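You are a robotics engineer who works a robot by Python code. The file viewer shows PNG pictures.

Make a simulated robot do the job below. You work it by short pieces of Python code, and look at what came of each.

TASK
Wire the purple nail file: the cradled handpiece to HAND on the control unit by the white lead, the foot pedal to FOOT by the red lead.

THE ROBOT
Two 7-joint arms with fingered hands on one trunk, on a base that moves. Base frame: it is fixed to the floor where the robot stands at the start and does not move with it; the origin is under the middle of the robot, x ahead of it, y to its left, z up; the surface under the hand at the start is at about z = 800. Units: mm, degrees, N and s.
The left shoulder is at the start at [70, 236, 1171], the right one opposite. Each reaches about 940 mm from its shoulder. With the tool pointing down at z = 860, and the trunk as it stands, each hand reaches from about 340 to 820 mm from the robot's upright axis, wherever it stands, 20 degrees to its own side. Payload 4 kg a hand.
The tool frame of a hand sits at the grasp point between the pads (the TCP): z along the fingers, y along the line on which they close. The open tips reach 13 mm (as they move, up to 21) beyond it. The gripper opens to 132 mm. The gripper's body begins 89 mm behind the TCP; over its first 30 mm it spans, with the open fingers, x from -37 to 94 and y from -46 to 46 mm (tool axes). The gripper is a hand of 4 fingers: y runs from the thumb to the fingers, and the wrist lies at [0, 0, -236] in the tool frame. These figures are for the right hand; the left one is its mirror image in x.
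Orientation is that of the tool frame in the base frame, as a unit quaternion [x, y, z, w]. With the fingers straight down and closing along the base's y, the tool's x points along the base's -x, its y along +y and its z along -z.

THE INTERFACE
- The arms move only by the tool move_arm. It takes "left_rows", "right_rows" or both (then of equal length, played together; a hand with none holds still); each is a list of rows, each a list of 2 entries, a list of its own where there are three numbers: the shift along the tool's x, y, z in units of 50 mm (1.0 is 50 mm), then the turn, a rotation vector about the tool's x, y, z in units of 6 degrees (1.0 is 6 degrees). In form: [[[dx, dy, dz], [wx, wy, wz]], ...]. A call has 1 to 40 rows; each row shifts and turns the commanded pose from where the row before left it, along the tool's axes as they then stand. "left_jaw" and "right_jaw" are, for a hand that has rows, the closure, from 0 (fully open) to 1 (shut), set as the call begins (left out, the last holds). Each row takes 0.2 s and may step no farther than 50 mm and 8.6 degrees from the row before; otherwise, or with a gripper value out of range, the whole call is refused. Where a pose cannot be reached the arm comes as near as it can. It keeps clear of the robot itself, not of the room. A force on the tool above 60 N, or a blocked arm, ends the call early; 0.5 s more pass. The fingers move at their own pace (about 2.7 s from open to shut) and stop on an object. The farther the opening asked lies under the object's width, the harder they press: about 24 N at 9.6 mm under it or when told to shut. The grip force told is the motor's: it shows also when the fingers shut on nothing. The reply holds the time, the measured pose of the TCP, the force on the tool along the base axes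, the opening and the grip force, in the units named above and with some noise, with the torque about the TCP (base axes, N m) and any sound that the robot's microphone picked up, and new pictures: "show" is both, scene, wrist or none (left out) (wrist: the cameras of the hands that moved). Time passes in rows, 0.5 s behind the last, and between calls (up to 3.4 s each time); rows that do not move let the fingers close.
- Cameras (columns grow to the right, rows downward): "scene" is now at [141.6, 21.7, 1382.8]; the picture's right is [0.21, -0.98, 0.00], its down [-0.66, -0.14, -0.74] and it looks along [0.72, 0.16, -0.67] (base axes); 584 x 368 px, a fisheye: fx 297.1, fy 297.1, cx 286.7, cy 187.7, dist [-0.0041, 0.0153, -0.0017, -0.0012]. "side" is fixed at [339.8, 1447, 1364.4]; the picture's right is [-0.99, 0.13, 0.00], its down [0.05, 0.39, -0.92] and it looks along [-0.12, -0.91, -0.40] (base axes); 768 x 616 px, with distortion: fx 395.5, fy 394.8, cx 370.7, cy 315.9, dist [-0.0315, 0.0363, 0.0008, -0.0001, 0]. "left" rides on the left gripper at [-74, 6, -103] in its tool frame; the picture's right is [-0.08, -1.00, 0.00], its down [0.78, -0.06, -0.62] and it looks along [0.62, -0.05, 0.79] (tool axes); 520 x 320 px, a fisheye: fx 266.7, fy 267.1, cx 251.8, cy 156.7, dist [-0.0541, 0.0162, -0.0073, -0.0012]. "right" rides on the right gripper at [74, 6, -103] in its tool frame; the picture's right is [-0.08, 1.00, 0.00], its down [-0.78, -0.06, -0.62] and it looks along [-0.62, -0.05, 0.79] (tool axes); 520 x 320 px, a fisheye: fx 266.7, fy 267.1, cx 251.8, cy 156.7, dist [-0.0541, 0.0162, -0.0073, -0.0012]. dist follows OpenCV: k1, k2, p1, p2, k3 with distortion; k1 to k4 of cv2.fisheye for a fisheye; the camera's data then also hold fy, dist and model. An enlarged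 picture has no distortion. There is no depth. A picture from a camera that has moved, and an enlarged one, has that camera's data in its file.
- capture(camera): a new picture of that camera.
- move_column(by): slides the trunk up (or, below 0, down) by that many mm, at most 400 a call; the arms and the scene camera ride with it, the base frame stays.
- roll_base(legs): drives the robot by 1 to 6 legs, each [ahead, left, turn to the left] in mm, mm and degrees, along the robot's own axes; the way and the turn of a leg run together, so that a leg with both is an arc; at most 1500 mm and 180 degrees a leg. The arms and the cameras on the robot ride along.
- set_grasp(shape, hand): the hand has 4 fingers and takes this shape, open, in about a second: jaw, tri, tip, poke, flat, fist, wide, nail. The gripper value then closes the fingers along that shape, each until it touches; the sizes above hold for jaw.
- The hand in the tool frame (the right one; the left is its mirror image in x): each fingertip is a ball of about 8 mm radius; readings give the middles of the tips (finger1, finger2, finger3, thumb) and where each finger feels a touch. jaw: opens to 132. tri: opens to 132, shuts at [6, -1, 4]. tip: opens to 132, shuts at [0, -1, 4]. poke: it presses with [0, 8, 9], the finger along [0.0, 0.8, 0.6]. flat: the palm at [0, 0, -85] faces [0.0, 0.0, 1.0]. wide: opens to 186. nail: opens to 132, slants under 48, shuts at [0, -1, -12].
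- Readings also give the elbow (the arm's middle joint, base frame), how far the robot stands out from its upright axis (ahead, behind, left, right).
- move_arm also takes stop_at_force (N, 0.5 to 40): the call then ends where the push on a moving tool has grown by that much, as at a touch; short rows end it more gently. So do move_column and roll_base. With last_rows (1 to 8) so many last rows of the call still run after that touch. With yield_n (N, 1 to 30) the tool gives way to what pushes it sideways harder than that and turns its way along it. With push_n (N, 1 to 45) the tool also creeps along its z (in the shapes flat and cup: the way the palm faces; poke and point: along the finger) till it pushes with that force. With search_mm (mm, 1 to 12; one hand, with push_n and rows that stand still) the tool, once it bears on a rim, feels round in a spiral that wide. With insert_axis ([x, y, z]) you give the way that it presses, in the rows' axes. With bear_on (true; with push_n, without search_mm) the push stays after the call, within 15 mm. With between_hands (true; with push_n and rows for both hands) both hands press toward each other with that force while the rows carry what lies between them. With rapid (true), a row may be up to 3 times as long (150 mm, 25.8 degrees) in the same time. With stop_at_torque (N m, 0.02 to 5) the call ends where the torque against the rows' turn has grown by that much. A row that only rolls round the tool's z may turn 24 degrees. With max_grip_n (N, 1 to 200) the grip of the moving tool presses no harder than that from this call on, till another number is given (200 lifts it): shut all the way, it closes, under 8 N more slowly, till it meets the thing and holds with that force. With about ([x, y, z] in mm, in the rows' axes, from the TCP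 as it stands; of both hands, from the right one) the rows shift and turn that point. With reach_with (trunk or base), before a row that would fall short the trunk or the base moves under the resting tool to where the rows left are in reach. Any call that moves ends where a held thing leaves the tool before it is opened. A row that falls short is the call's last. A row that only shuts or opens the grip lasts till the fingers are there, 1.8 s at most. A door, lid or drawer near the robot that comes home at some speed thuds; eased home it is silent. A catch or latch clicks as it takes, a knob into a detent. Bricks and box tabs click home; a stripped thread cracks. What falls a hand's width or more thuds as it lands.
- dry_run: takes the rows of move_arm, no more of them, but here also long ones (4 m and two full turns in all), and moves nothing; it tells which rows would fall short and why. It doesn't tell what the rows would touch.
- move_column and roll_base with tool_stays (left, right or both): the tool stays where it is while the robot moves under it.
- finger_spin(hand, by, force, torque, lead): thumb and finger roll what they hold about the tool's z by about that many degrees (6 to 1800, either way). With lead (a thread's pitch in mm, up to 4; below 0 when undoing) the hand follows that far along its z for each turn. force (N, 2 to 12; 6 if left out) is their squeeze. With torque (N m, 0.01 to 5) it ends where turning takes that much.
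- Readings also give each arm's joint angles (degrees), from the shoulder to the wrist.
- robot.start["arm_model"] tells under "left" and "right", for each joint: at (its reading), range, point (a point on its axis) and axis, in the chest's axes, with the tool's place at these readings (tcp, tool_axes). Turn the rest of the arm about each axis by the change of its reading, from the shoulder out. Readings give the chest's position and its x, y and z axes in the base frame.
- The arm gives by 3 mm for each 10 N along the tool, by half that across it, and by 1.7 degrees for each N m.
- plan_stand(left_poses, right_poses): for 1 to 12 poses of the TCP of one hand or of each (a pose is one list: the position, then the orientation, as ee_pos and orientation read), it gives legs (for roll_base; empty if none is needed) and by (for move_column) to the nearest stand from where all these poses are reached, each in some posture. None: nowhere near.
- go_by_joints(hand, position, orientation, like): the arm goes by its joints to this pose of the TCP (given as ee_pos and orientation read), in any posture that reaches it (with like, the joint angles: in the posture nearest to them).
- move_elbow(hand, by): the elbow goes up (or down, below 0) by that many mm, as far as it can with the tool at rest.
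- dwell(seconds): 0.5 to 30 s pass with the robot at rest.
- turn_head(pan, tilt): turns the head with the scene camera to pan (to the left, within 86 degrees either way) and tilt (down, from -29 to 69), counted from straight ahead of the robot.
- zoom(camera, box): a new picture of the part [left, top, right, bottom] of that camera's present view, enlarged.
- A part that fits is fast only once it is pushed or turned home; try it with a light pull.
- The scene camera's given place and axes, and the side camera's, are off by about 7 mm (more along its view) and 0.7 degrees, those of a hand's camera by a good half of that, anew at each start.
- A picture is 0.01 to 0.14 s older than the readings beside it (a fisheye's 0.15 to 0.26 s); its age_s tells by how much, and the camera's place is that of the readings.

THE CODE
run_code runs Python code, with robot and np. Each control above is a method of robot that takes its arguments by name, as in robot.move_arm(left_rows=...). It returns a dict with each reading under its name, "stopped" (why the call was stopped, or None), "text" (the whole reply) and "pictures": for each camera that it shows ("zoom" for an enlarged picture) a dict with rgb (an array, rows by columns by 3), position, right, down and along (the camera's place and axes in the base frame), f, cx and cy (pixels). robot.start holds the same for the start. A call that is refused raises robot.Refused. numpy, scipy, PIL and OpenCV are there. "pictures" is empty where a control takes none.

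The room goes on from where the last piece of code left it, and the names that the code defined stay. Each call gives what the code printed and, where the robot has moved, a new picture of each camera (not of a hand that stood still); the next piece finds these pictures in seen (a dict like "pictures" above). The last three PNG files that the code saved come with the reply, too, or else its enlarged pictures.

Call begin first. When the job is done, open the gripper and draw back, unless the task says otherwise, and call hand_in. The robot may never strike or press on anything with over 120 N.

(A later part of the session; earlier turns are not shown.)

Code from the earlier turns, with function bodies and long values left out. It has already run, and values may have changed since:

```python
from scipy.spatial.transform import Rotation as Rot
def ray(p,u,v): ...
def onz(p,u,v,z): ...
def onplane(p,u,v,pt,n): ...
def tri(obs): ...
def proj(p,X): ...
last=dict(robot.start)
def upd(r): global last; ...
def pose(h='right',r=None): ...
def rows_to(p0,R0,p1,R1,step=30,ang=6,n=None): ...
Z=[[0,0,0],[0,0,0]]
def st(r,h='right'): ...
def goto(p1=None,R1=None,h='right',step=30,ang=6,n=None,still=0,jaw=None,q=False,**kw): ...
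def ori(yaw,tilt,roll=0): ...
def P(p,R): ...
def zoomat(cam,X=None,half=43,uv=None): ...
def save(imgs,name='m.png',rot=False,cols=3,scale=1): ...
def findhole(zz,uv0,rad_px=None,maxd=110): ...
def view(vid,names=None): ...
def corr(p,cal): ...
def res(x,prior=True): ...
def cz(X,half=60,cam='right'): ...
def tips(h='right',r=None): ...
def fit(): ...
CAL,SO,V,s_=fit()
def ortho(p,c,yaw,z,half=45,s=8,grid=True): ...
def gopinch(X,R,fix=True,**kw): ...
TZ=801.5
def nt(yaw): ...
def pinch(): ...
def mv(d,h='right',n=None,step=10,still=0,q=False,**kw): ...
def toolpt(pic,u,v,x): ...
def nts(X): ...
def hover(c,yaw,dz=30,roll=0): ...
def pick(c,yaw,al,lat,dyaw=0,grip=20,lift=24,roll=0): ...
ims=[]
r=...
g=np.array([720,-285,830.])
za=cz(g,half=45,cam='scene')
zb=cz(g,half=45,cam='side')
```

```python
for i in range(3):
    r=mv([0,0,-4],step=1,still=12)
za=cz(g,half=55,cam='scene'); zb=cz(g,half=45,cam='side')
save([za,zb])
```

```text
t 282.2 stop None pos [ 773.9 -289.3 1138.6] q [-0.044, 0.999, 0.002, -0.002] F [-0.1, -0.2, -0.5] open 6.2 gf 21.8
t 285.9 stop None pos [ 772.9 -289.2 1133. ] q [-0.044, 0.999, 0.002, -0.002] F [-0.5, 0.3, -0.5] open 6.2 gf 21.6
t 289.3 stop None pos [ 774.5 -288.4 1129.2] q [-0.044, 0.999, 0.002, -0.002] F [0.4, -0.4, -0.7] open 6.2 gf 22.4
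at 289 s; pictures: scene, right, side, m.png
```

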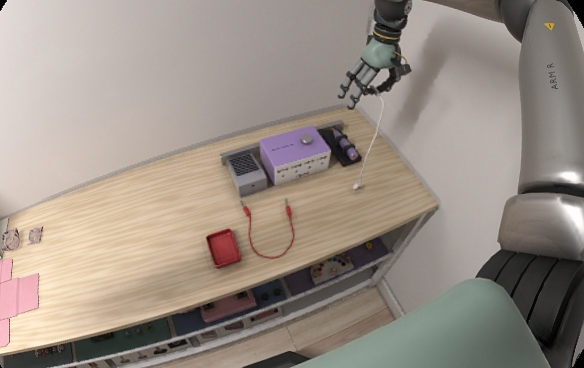

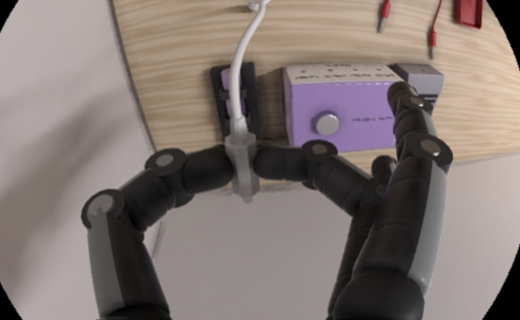

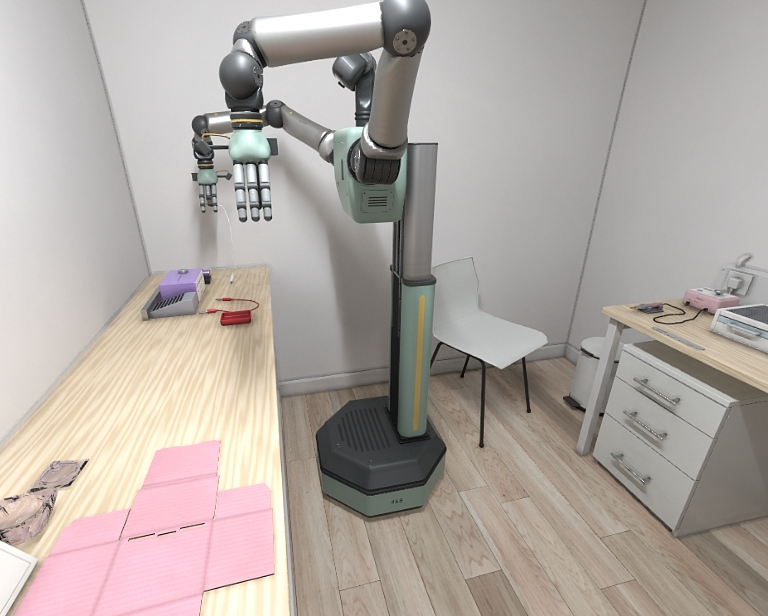

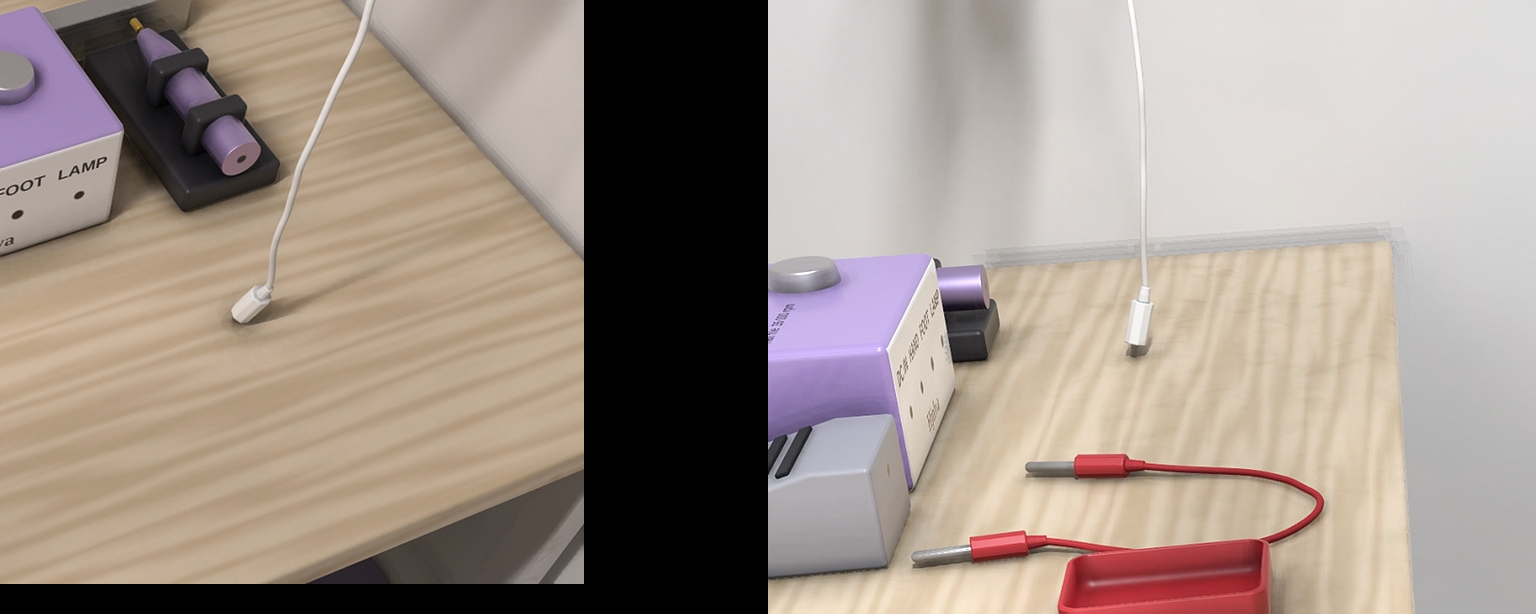

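```python
r=mv([45,-15,4],step=3,still=3)
za=cz(g,half=55,cam='scene')
r=mv([-75,15,-4],step=3,still=3)
zb=cz(g,half=55,cam='scene')
zc=cz(g,half=45,cam='side')
save([za,zb]); save([zc],'s.png')
```

```text
t 293.2 stop None pos [ 819.2 -304.6 1136.4] q [-0.044, 0.999, 0.002, -0.002] F [0.4, -0.4, -0.9] open 6.2 gf 22.1
t 300.5 stop None pos [ 744.6 -290.6 1130.3] q [-0.044, 0.999, 0.002, -0.002] F [0.3, -0.5, -0.2] open 6.3 gf 22.2
at 302 s; pictures: scene, right, side, m.png, s.png
```

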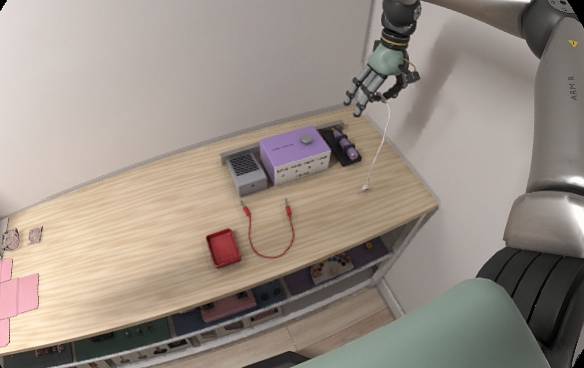

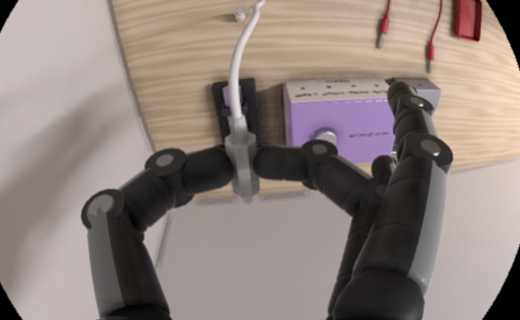

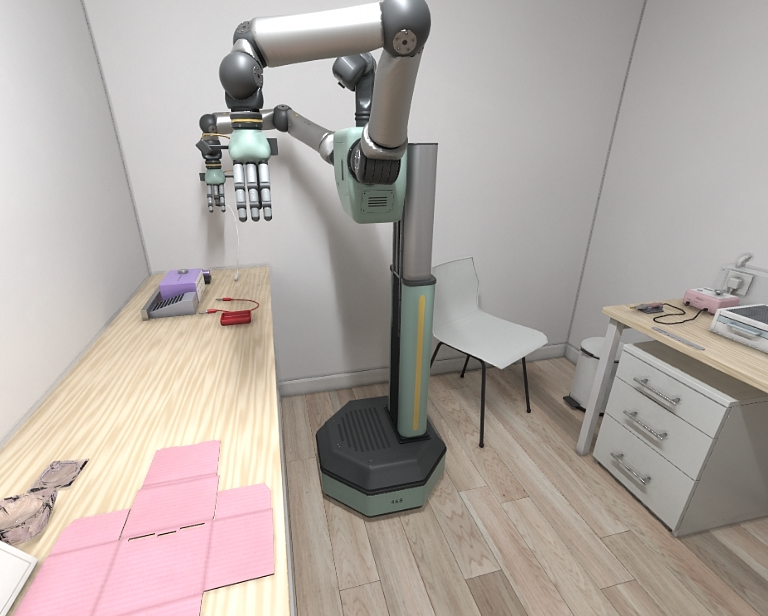

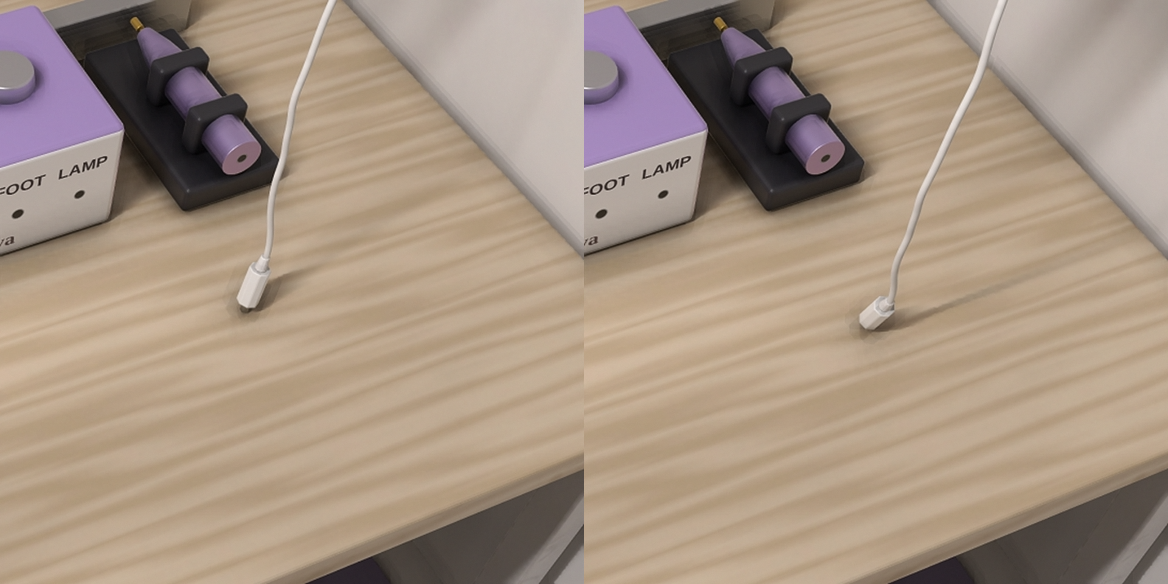

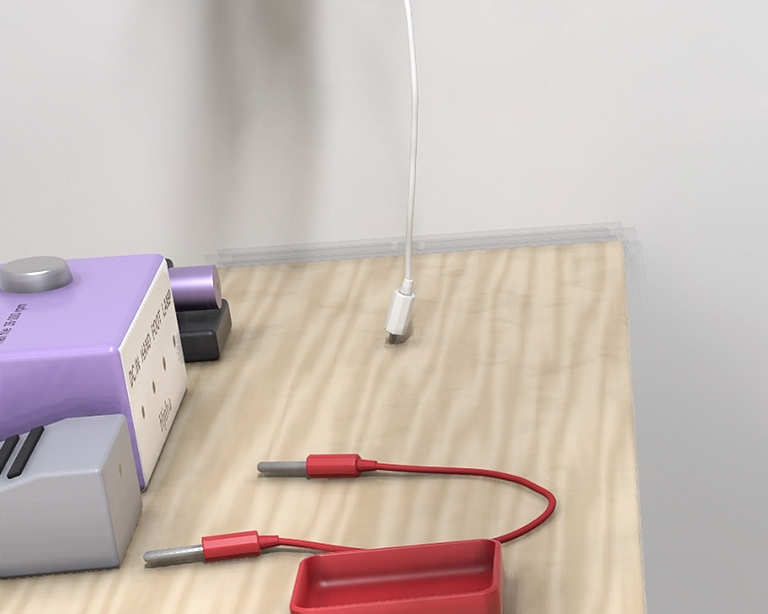

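```python
r=mv([-30,45,-8],step=3,still=3)
za=cz(g,half=55,cam='scene')
r=mv([-20,15,-40],step=3,still=3)
zb=cz(g,half=55,cam='scene')
zc=cz(g,half=45,cam='side')
save([za,zb]); save([zc],'s.png')
```

```text
t 306.0 stop None pos [ 712.5 -246.  1122.7] q [-0.044, 0.999, 0.002, -0.002] F [-0.4, 0.6, 0.2] open 6.3 gf 21.9
t 311.0 stop None pos [ 692.9 -229.5 1081.9] q [-0.044, 0.999, 0.002, -0.002] F [-0.1, 0.0, 0.4] open 6.3 gf 21.9
at 311 s; pictures: scene, right, side, m.png, s.png
```

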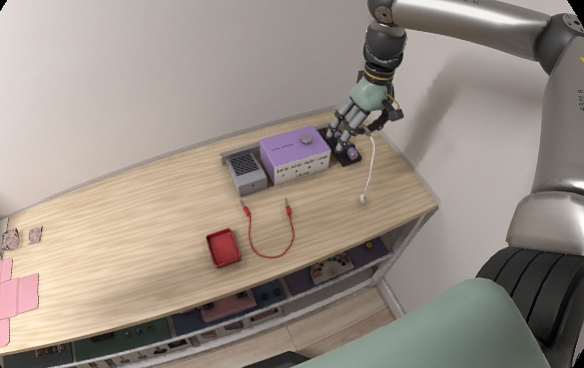

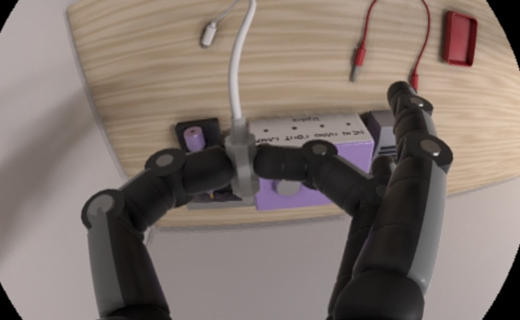

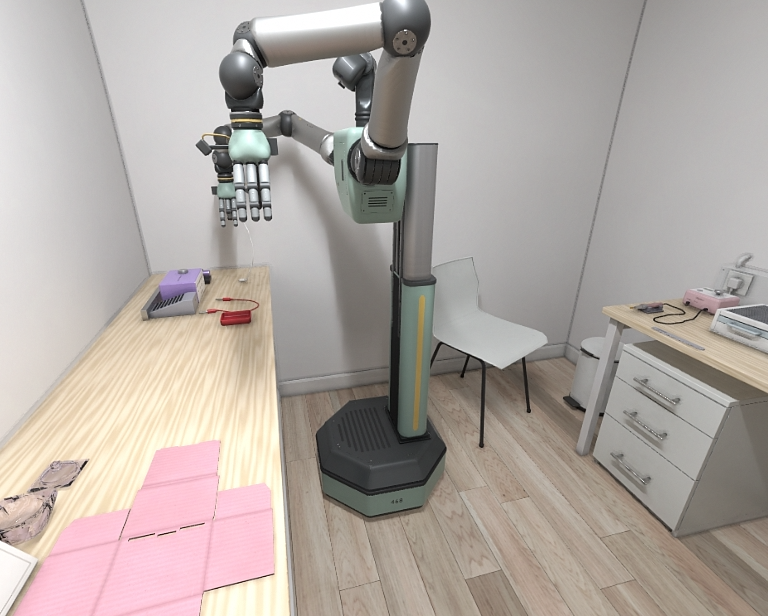

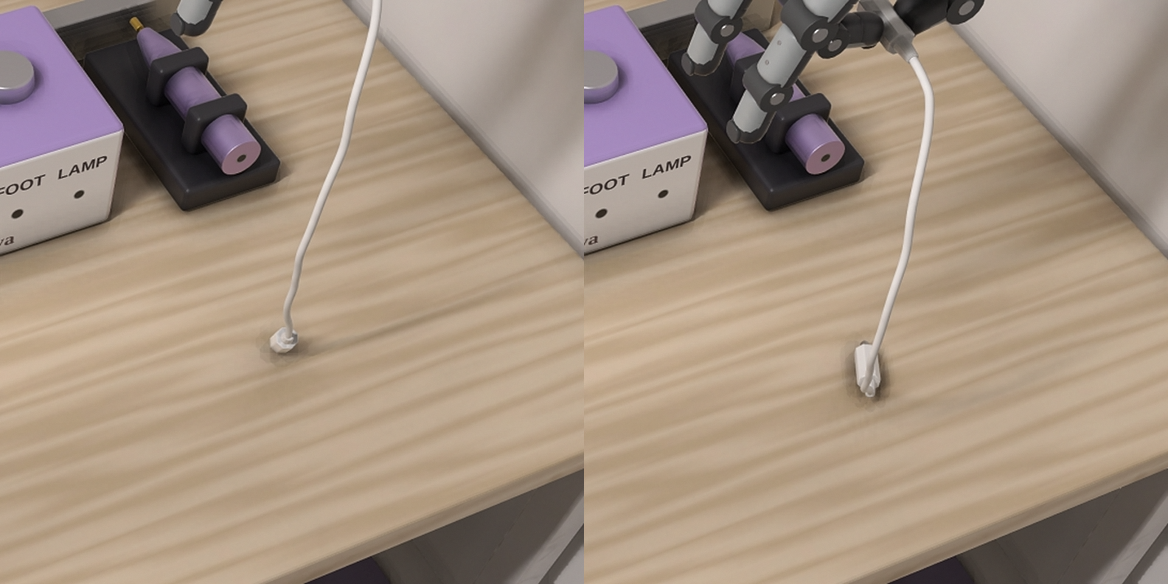

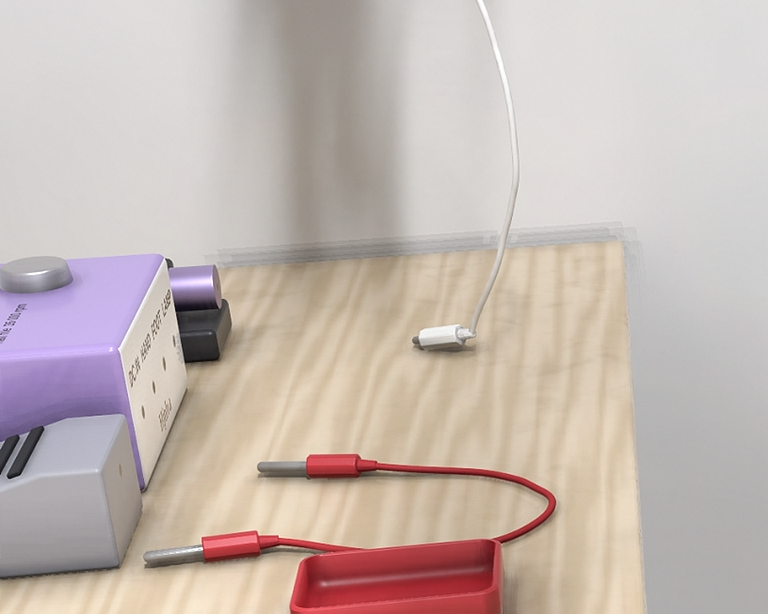

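```python
r=mv([-10,30,-40],step=4,still=1)
r=upd(robot.move_column(by=-70)); st(r)
r=mv([5,35,-20],step=4,still=1)
r=upd(robot.move_column(by=-60)); st(r)
za=cz(g,half=70,cam='scene')
r=gopinch([725,-130,872],ori(6.7,0,0),fix=False,step=4,still=2)
print(last['right_joint angles'],last['right_elbow'],last['chest position'])
zb=cz(g,half=70,cam='scene')
save([za,zb])
```

```text
t 314.4 stop None pos [ 682.2 -200.1 1042.7] q [-0.044, 0.999, 0.002, -0.002] F [0.2, 0.6, 0.8] open 6.3 gf 21.8
t 315.9 stop None pos [ 682.7 -199.3  973.6] q [-0.044, 0.999, 0.003, -0.002] F [0.0, -0.1, -1.3] open 6.3 gf 21.9
t 318.7 stop None pos [ 686.  -166.3  952.4] q [-0.044, 0.999, 0.002, -0.002] F [-0.3, -0.4, 0.3] open 6.3 gf 22.0
t 320.2 stop None pos [ 686.1 -165.8  893.3] q [-0.044, 0.999, 0.002, -0.002] F [-0.3, -0.5, -0.5] open 6.3 gf 22.5
t 324.2 stop None pos [ 726.3 -128.8  860.3] q [-0.055, 0.998, 0.001, 0.0] F [-0.7, 0.1, -1.3] open 6.3 gf 22.2
[110.1, 39.6, -125.7, 92.0, -66.9, 14.4, 49.6] [513.0, -297.4, 1271.1] [133.6, 103.8, 1191.1]
at 324 s; pictures: scene, right, left, side, m.png
```

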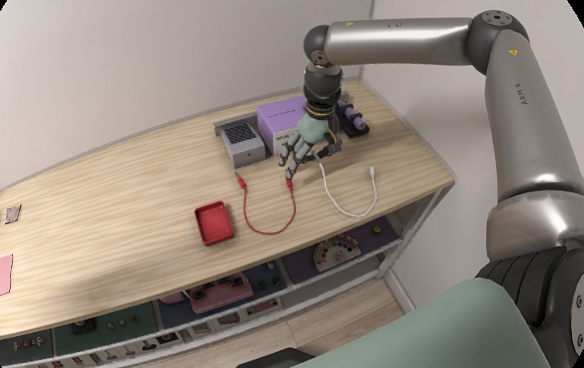

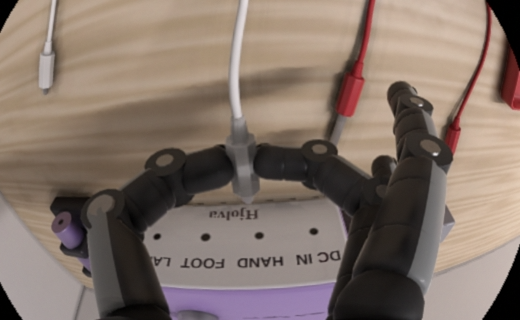

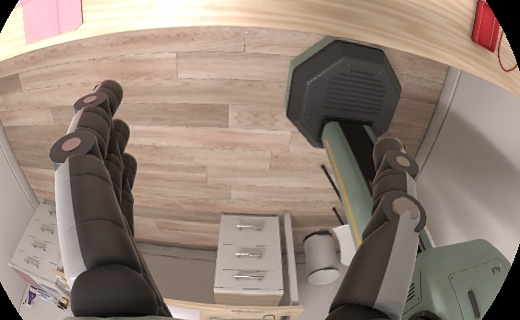

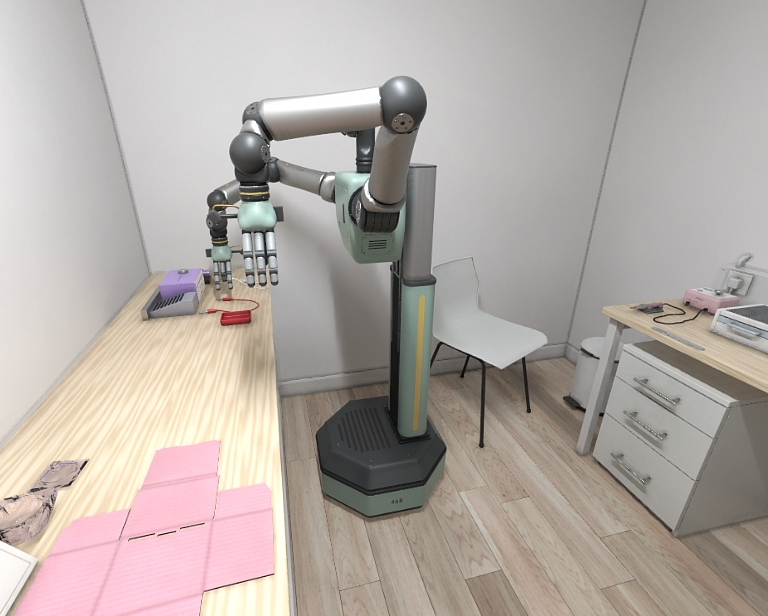

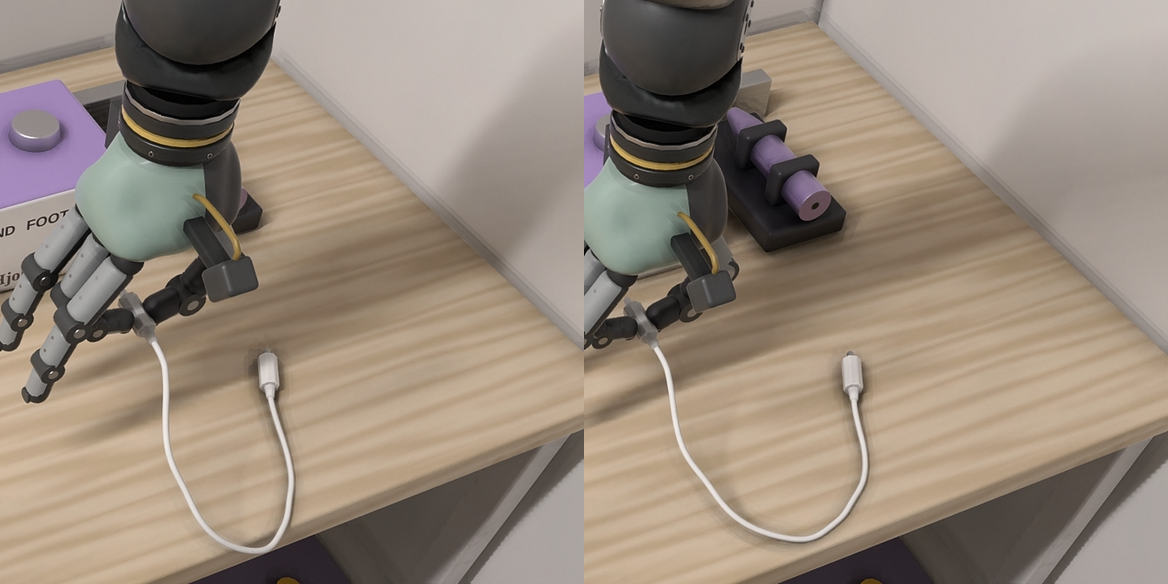

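```python
pic=corr(robot.capture(camera='right')['pictures']['right'],CAL)
for n,uv,x in [('f1 d',(418,103),32),('f1 m',(429,149),33)]: print(n,toolpt(pic,*uv,x))
print(last['right_fingertips'])
chains={'f3':[([-23,78,4],8.5),([-23,64,-20],11),([-23,49,-51],12),([-23,28,-88],12)],
        'f1':[([23,78,4],8.5),([23,64,-20],11),([23,49,-51],12),([23,28,-88],12)],
        'mid':[([0,10,-10.5],8.5),([0,28,-19.5],10.5),([0,45.6,-44.5],11),([0,28,-88],12)],
        'th':[([0,-14.5,-12.7],10),([0,-33,-23.5],12.5),([0,-53,-48],13.5),([0,-32,-90],14)],
        'palm':[([-12,18,-113],28),([-12,-18,-113],28),([12,-18,-113],28),([12,18,-113],28)],
        'box':[([-48,0,-115],14),([-48,0,-135],14)],'cam':[([78,6,-107],17),([40,0,-110],6)],'wrist':[([0,0,-150],36),([0,0,-236],45)]}
pts=[];rad=[];lab=[]
for k,ch in chains.items():
    for (a_,ra),(b_,rb) in zip(ch[:-1],ch[1:]):
        for s in np.linspace(0,1,7): pts.append(np.array(a_)*(1-s)+np.array(b_)*s); rad.append(ra*(1-s)+rb*s); lab.append(k)
pts=np.array(pts,float)-[0,-2,-11.5]; rad=np.array(rad)
boxes={'unit':([806.4,-325,800],[915,-142,889.5]),'pedal':([804.7,-117,800],[915,-31,859]),'cradle':([785,-447,800],[920,-380,820]),'table':([0,-2000,700],[2000,2000,800]),'knob':([835,-300,880],[875,-260,902])}
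def clear(sock,grip,yaw,tilt,roll):
    R=Rot.from_euler('x',roll,degrees=True)*ori(yaw,tilt,0)
    X=R.apply(pts)+nts(SO[sock])-[grip,0,0]
    best=(1e9,)
    for n,(lo,hi) in boxes.items():
        d=np.linalg.norm(np.maximum(0,np.maximum(np.array(lo)-X,X-np.array(hi))),axis=1)-rad
        i=d.argmin()
        if d[i]<best[0]: best=(round(d[i],1),n,lab[i],i%7)
    return best
for sock in ['hp','pedal']: print(sock,clear(sock,19,0,0,0),clear(sock,19,8,10,0))
for sock in ['HAND','FOOT']:
    for yaw,tilt in [(0,0),(0,20),(0,30),(5,20),(8,20),(10,15),(10,20),(12,15),(14,15),(14,20),(17,20)]:
        o=max(((clear(sock,19.5,yaw,tilt,ro),ro) for ro in range(-5,60,5)),key=lambda x:x[0][0])
        print(sock,yaw,tilt,'roll0',clear(sock,19.5,yaw,tilt,0),'best',o)
```

```text
f1 d [ 32.    72.98 -17.71]
f1 m [ 33.   58.4 -48.6]
[[22.7, 78.1, 3.9], [-0.4, 10.1, -10.5], [-22.9, 77.6, 3.0], [0.3, -14.3, -12.7]]
hp (np.float64(3.9), 'unit', 'f3', np.int64(0)) (np.float64(10.4), 'unit', 'f3', np.int64(0))
pedal (np.float64(4.7), 'pedal', 'f3', np.int64(3)) (np.float64(4.2), 'pedal', 'th', np.int64(6))
HAND 0 0 roll0 (np.float64(-12.0), 'unit', 'f3', np.int64(6)) best ((np.float64(-10.8), 'unit', 'f3', np.int64(6)), 40)
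HAND 0 20 roll0 (np.float64(-10.6), 'unit', 'f3', np.int64(5)) best ((np.float64(3.5), 'unit', 'f3', np.int64(6)), 55)
HAND 0 30 roll0 (np.float64(-10.2), 'unit', 'f3', np.int64(4)) best ((np.float64(3.6), 'table', 'th', np.int64(6)), 55)
HAND 5 20 roll0 (np.float64(-5.8), 'unit', 'f3', np.int64(4)) best ((np.float64(4.5), 'table', 'th', np.int64(6)), 55)
HAND 8 20 roll0 (np.float64(-2.0), 'unit', 'f3', np.int64(4)) best ((np.float64(4.2), 'table', 'th', np.int64(6)), 55)
HAND 10 15 roll0 (np.float64(0.0), 'unit', 'f3', np.int64(5)) best ((np.float64(3.2), 'unit', 'palm', np.int64(6)), 50)
HAND 10 20 roll0 (np.float64(0.6), 'unit', 'f3', np.int64(4)) best ((np.float64(4.4), 'unit', 'f3', np.int64(0)), 50)
HAND 12 15 roll0 (np.float64(2.5), 'unit', 'f3', np.int64(5)) best ((np.float64(2.7), 'unit', 'f3', np.int64(0)), 45)
HAND 14 15 roll0 (np.float64(2.5), 'unit', 'th', np.int64(6)) best ((np.float64(2.5), 'unit', 'th', np.int64(6)), -5)
HAND 14 20 roll0 (np.float64(3.4), 'unit', 'th', np.int64(6)) best ((np.float64(3.4), 'unit', 'th', np.int64(6)), -5)
HAND 17 20 roll0 (np.float64(1.8), 'unit', 'th', np.int64(6)) best ((np.float64(1.8), 'unit', 'th', np.int64(6)), -5)
FOOT 0 0 roll0 (np.float64(-12.0), 'unit', 'f3', np.int64(6)) best ((np.float64(-8.2), 'unit', 'palm', np.int64(4)), 50)
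FOOT 0 20 roll0 (np.float64(-10.6), 'unit', 'f3', np.int64(5)) best ((np.float64(3.4), 'unit', 'f3', np.int64(6)), 55)
FOOT 0 30 roll0 (np.float64(-10.2), 'unit', 'f3', np.int64(4)) best ((np.float64(3.6), 'table', 'th', np.int64(6)), 55)
FOOT 5 20 roll0 (np.float64(-8.5), 'unit', 'f3', np.int64(0)) best ((np.float64(4.4), 'table', 'th', np.int64(6)), 55)
FOOT 8 20 roll0 (np.float64(-4.5), 'unit', 'f3', np.int64(0)) best ((np.float64(4.1), 'table', 'th', np.int64(6)), 55)
FOOT 10 15 roll0 (np.float64(-0.9), 'unit', 'f3', np.int64(0)) best ((np.float64(4.7), 'unit', 'th', np.int64(6)), 55)
FOOT 10 20 roll0 (np.float64(-1.6), 'unit', 'f3', np.int64(0)) best ((np.float64(4.4), 'unit', 'f3', np.int64(0)), 50)
FOOT 12 15 roll0 (np.float64(2.0), 'unit', 'f3', np.int64(0)) best ((np.float64(3.6), 'unit', 'th', np.int64(6)), 50)
FOOT 14 15 roll0 (np.float64(2.6), 'unit', 'th', np.int64(6)) best ((np.float64(2.6), 'unit', 'th', np.int64(6)), -5)
FOOT 14 20 roll0 (np.float64(3.5), 'unit', 'th', np.int64(6)) best ((np.float64(3.5), 'table', 'f1', np.int64(0)), -5)
FOOT 17 20 roll0 (np.float64(1.9), 'unit', 'th', np.int64(6)) best ((np.float64(1.9), 'unit', 'th', np.int64(6)), -5)
at 324 s; pictures: none, as the robot has not moved
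```

```python
def putdown(c,yaw,tilt=0,roll=11):
    gopinch([c[0],c[1],832],ori(yaw,tilt,roll),fix=False,step=5,ang=2.5,still=2)
    r=mv([0,0,-26],step=2,stop_at_force=2.0); print(pinch())
    r=mv([0,0,1.5],n=1,still=5,jaw=0.80)
    r=mv([0,0,40],step=8,still=1)
putdown([735,-185],0)
PIN=np.array([0,-1.0,-11.7])
c=[735,-185]; yw=0
gopinch([c[0],c[1],TZ+39],ori(yw+14,15,3.5),fix=False,still=6)
zz=cz([c[0],c[1],807],half=100)
save([zz['rgb'][::-1,::-1],ortho(zz,c,yw,807)]); print(last['right_joint angles'],last['right_elbow'])
```

```text
t 327.5 stop None pos [ 732.6 -180.8  822. ] q [-0.003, 0.996, 0.093, -0.001] F [0.9, 0.1, 0.0] open 6.3 gf 21.7
t 330.6 stop stopped in row 13 (right hand): the force on the tool changed by as much as was asked; the commanded pose now lies on the row's line, as far along as the tool got pos [ 732.9 -179.6  798.7] q [-0.004, 0.996, 0.093, -0.001] F [0.2, -0.4, 0.1] open 6.3 gf 21.8
[ 732.95 -183.69  809.63]
t 332.1 stop None pos [ 732.8 -181.2  801.9] q [-0.004, 0.996, 0.092, 0.0] F [0.9, -0.9, 1.8] open 26.9 gf 0.1
t 333.5 stop None pos [ 733.1 -180.3  841.8] q [-0.004, 0.996, 0.093, 0.0] F [0.9, -0.2, 0.3] open 26.5 gf 0.0
t 335.8 stop None pos [ 737.1 -182.2  829.5] q [-0.117, 0.984, 0.046, 0.127] F [1.2, 0.1, -0.2] open 26.5 gf 0.1
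[105.5, 58.2, -122.5, 100.5, -54.9, -0.9, 33.3] [450.9, -382.8, 1230.8]
at 336 s; pictures: scene, right, side, m.png
```

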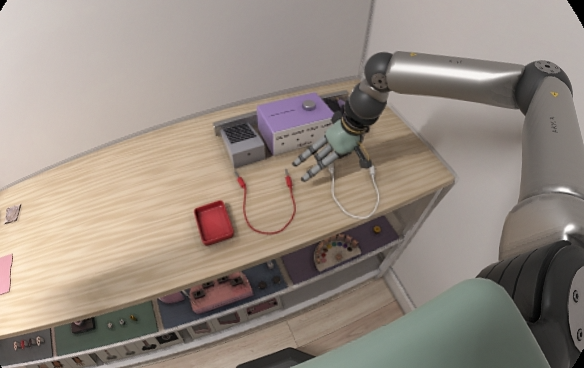

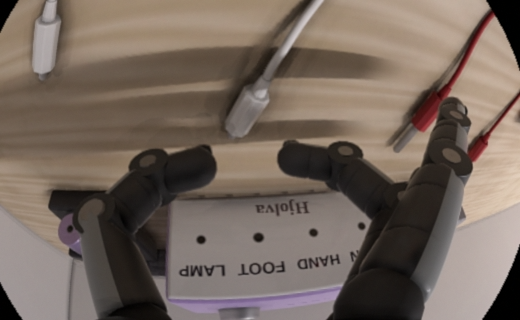

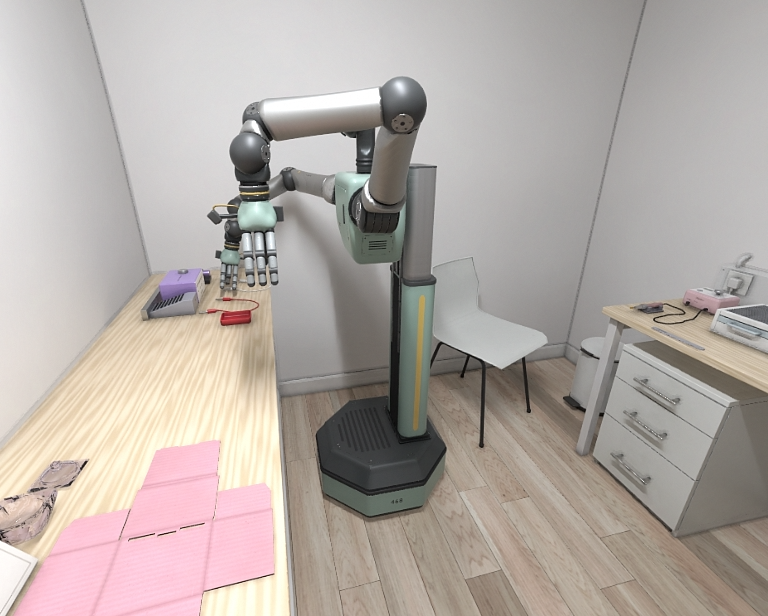

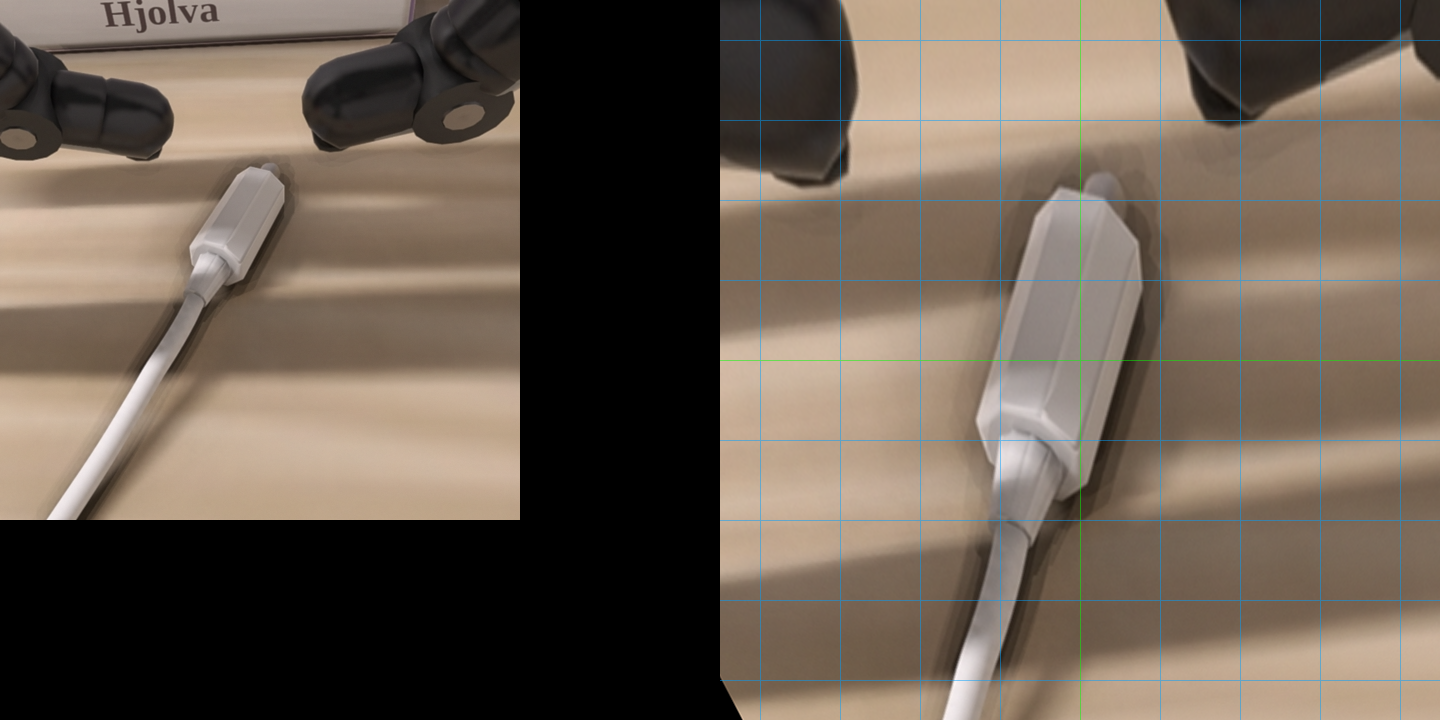

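```python
def pick2(X,yaw,tilt,roll,grip=22,lift=24):
    X=np.array([X[0],X[1],TZ+21])
    r=gopinch(X,ori(yaw,tilt,roll),fix=False,step=8,still=3)
    z0=zoomat('right',uv=(243,160),half=80)
    return corr(z0,CAL)
def pick3(d=(0,0),grip=22,lift=24):
    if np.hypot(*d)>0: mv([d[0],d[1],0],n=1,q=True)
    r=mv([0,0,-16],step=1.5,stop_at_force=2.5,q=True); print('touch',pinch(),r['stopped'],r.get('right_touch'))
    ax=pose()[1].inv().apply([0,0,-1]).tolist()
    r=upd(robot.move_arm(right_rows=[Z]*2,push_n=2.5)); print(pinch(),r.get('right_touch'))
    z1=zoomat('right',uv=(243,160),half=80)
    r=upd(robot.move_arm(right_rows=[Z]*8,right_jaw=1.0,max_grip_n=5,push_n=2.5)); st(r); print(r['right_fingertips'])
    z2=zoomat('right',uv=(243,160),half=80)
    r=upd(robot.move_arm(right_rows=[Z]*6,right_jaw=1.0,max_grip_n=grip)); st(r); print(r['right_fingertips'],r.get('right_touch'))
    z3=zoomat('right',uv=(243,160),half=80)
    r=mv([0,0,lift],step=6,still=3); print(r['right_fingertips'],r.get('right_touch'))
    z4=zoomat('right',uv=(243,160),half=80)
    save([z1,z2,z3,z4],rot=True,cols=2)
X=np.array([735-3.3,-185+4.0])
z0=pick2(X,-1,15,3.5)
save([z0['rgb'][::-1,::-1],ortho(z0,pinch(),-15,807)]); print(pinch(),tips())
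```

```text
t 337.1 stop None pos [ 733.7 -178.8  809. ] q [0.014, 0.991, 0.028, 0.129] F [-0.8, -0.3, -0.9] open 26.5 gf 0.0
[ 730.68 -180.41  820.23] [[ 710.23  -76.33  821.02]
 [ 731.07 -156.92  821.19]
 [ 754.09  -76.58  832.04]
 [ 730.05 -202.1   819.63]]
at 337 s; pictures: scene, right, side, m.png
```

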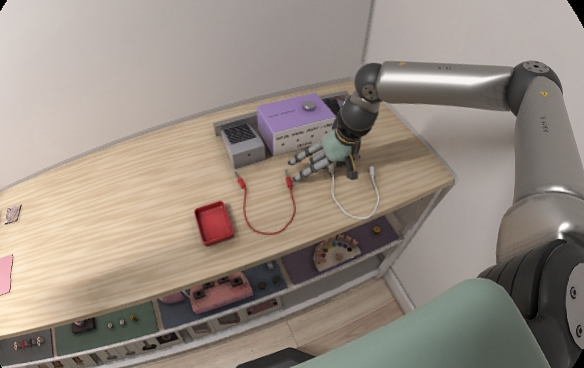

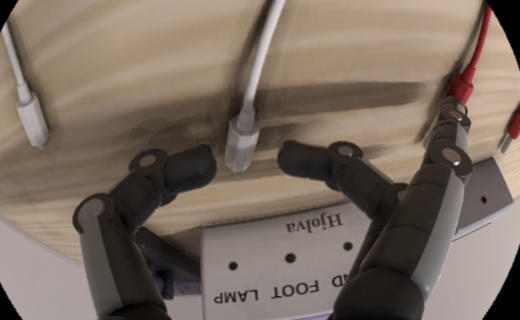

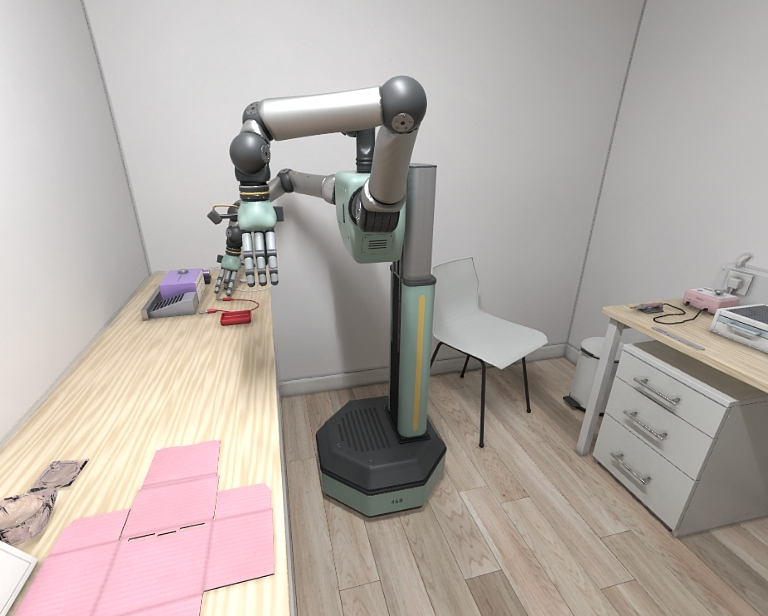

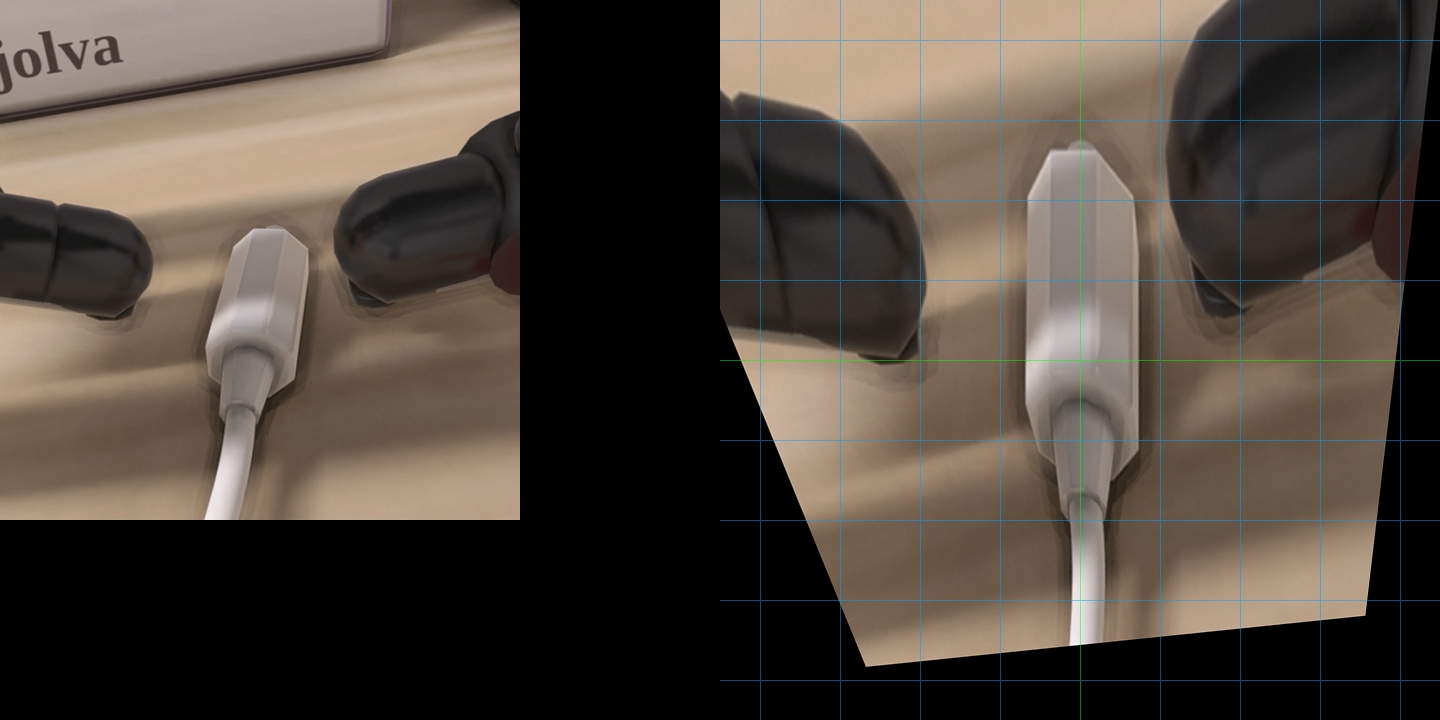

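```python
pick3((0.3,-0.3))
```

```text
touch [ 732.78 -180.71  810.33] stopped in row 11 (right hand): the force on the tool changed by as much as was asked; the commanded pose now lies on the row's line, as far along as the tool got None
[ 734.06 -181.    810.53] [None, None, None, [6.2, -24.7, -3.9]]
t 343.7 stop None pos [ 736.6 -177.4  799.4] q [0.013, 0.991, 0.035, 0.129] F [0.0, 0.8, 2.3] open 8.8 gf 5.2
[[22.7, 95.9, -6.1], [0.0, 10.9, -10.7], [-23.3, 87.4, 0.1], [-0.5, -16.0, -13.1]]
t 345.0 stop None pos [ 737.5 -178.8  799.5] q [0.014, 0.991, 0.037, 0.128] F [-1.5, 1.2, 4.3] open 6.6 gf 21.9
[[22.7, 94.2, -5.6], [-0.2, 10.0, -11.3], [-22.5, 78.0, 3.8], [-0.8, -15.2, -13.5]] [[25.5, 94.3, 1.0], [-0.5, 5.5, -11.5], None, [-0.3, -7.7, -11.6]]
t 346.5 stop None pos [ 736.4 -178.4  821.4] q [0.013, 0.991, 0.029, 0.129] F [0.6, 0.1, -0.5] open 5.5 gf 9.9
[[23.0, 87.9, -0.4], [0.1, 10.3, -9.7], [-23.1, 77.1, 3.6], [-0.8, -15.2, -13.5]] [None, [0.4, 4.9, -9.8], None, [-1.7, -7.5, -11.3]]
at 347 s; pictures: scene, right, side, m.png
```

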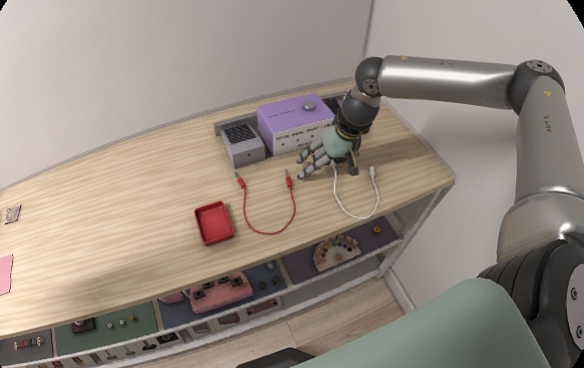

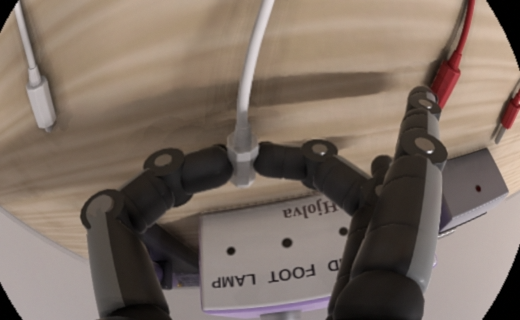

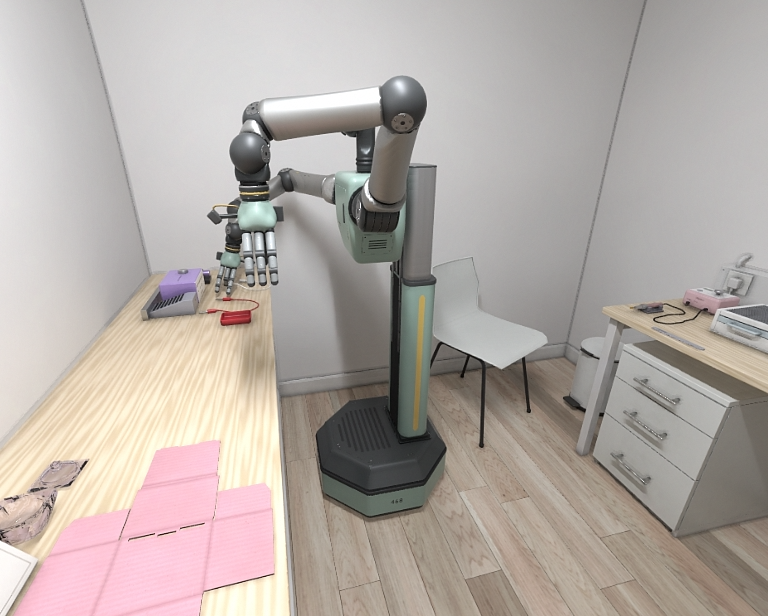

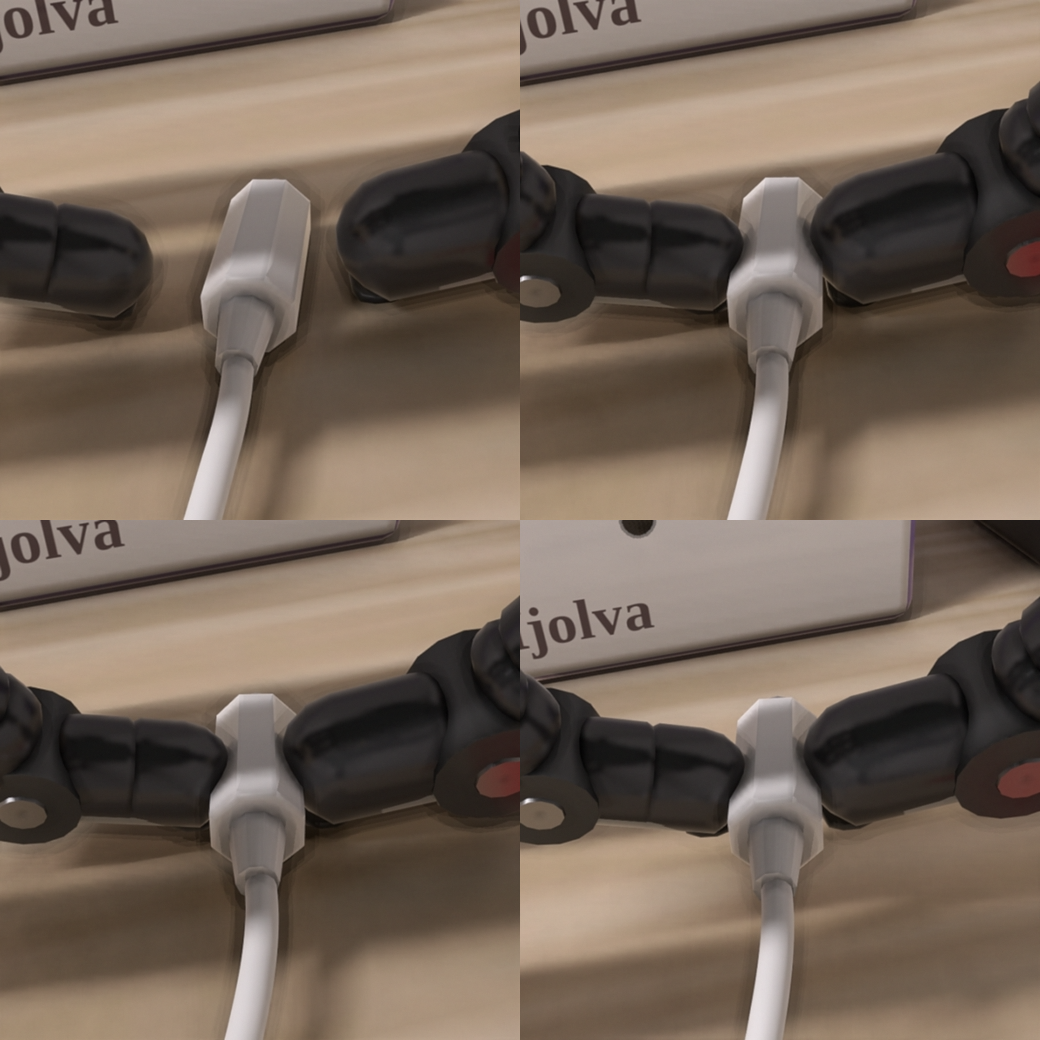

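```python
r=upd(robot.dwell(seconds=1)); st(r)
H1=corr(zoomat('right',uv=(243,160),half=43),CAL)
save([H1],rot=False,scale=2)
zs_=cz(pinch(),half=45,cam='scene'); save([zs_],'s.png')
```

```text
t 347.5 stop None pos [ 736.3 -178.4  821.2] q [0.013, 0.991, 0.029, 0.129] F [0.4, 0.0, 0.9] open 5.5 gf 10.6
at 348 s; pictures: scene, side, m.png, s.png
```

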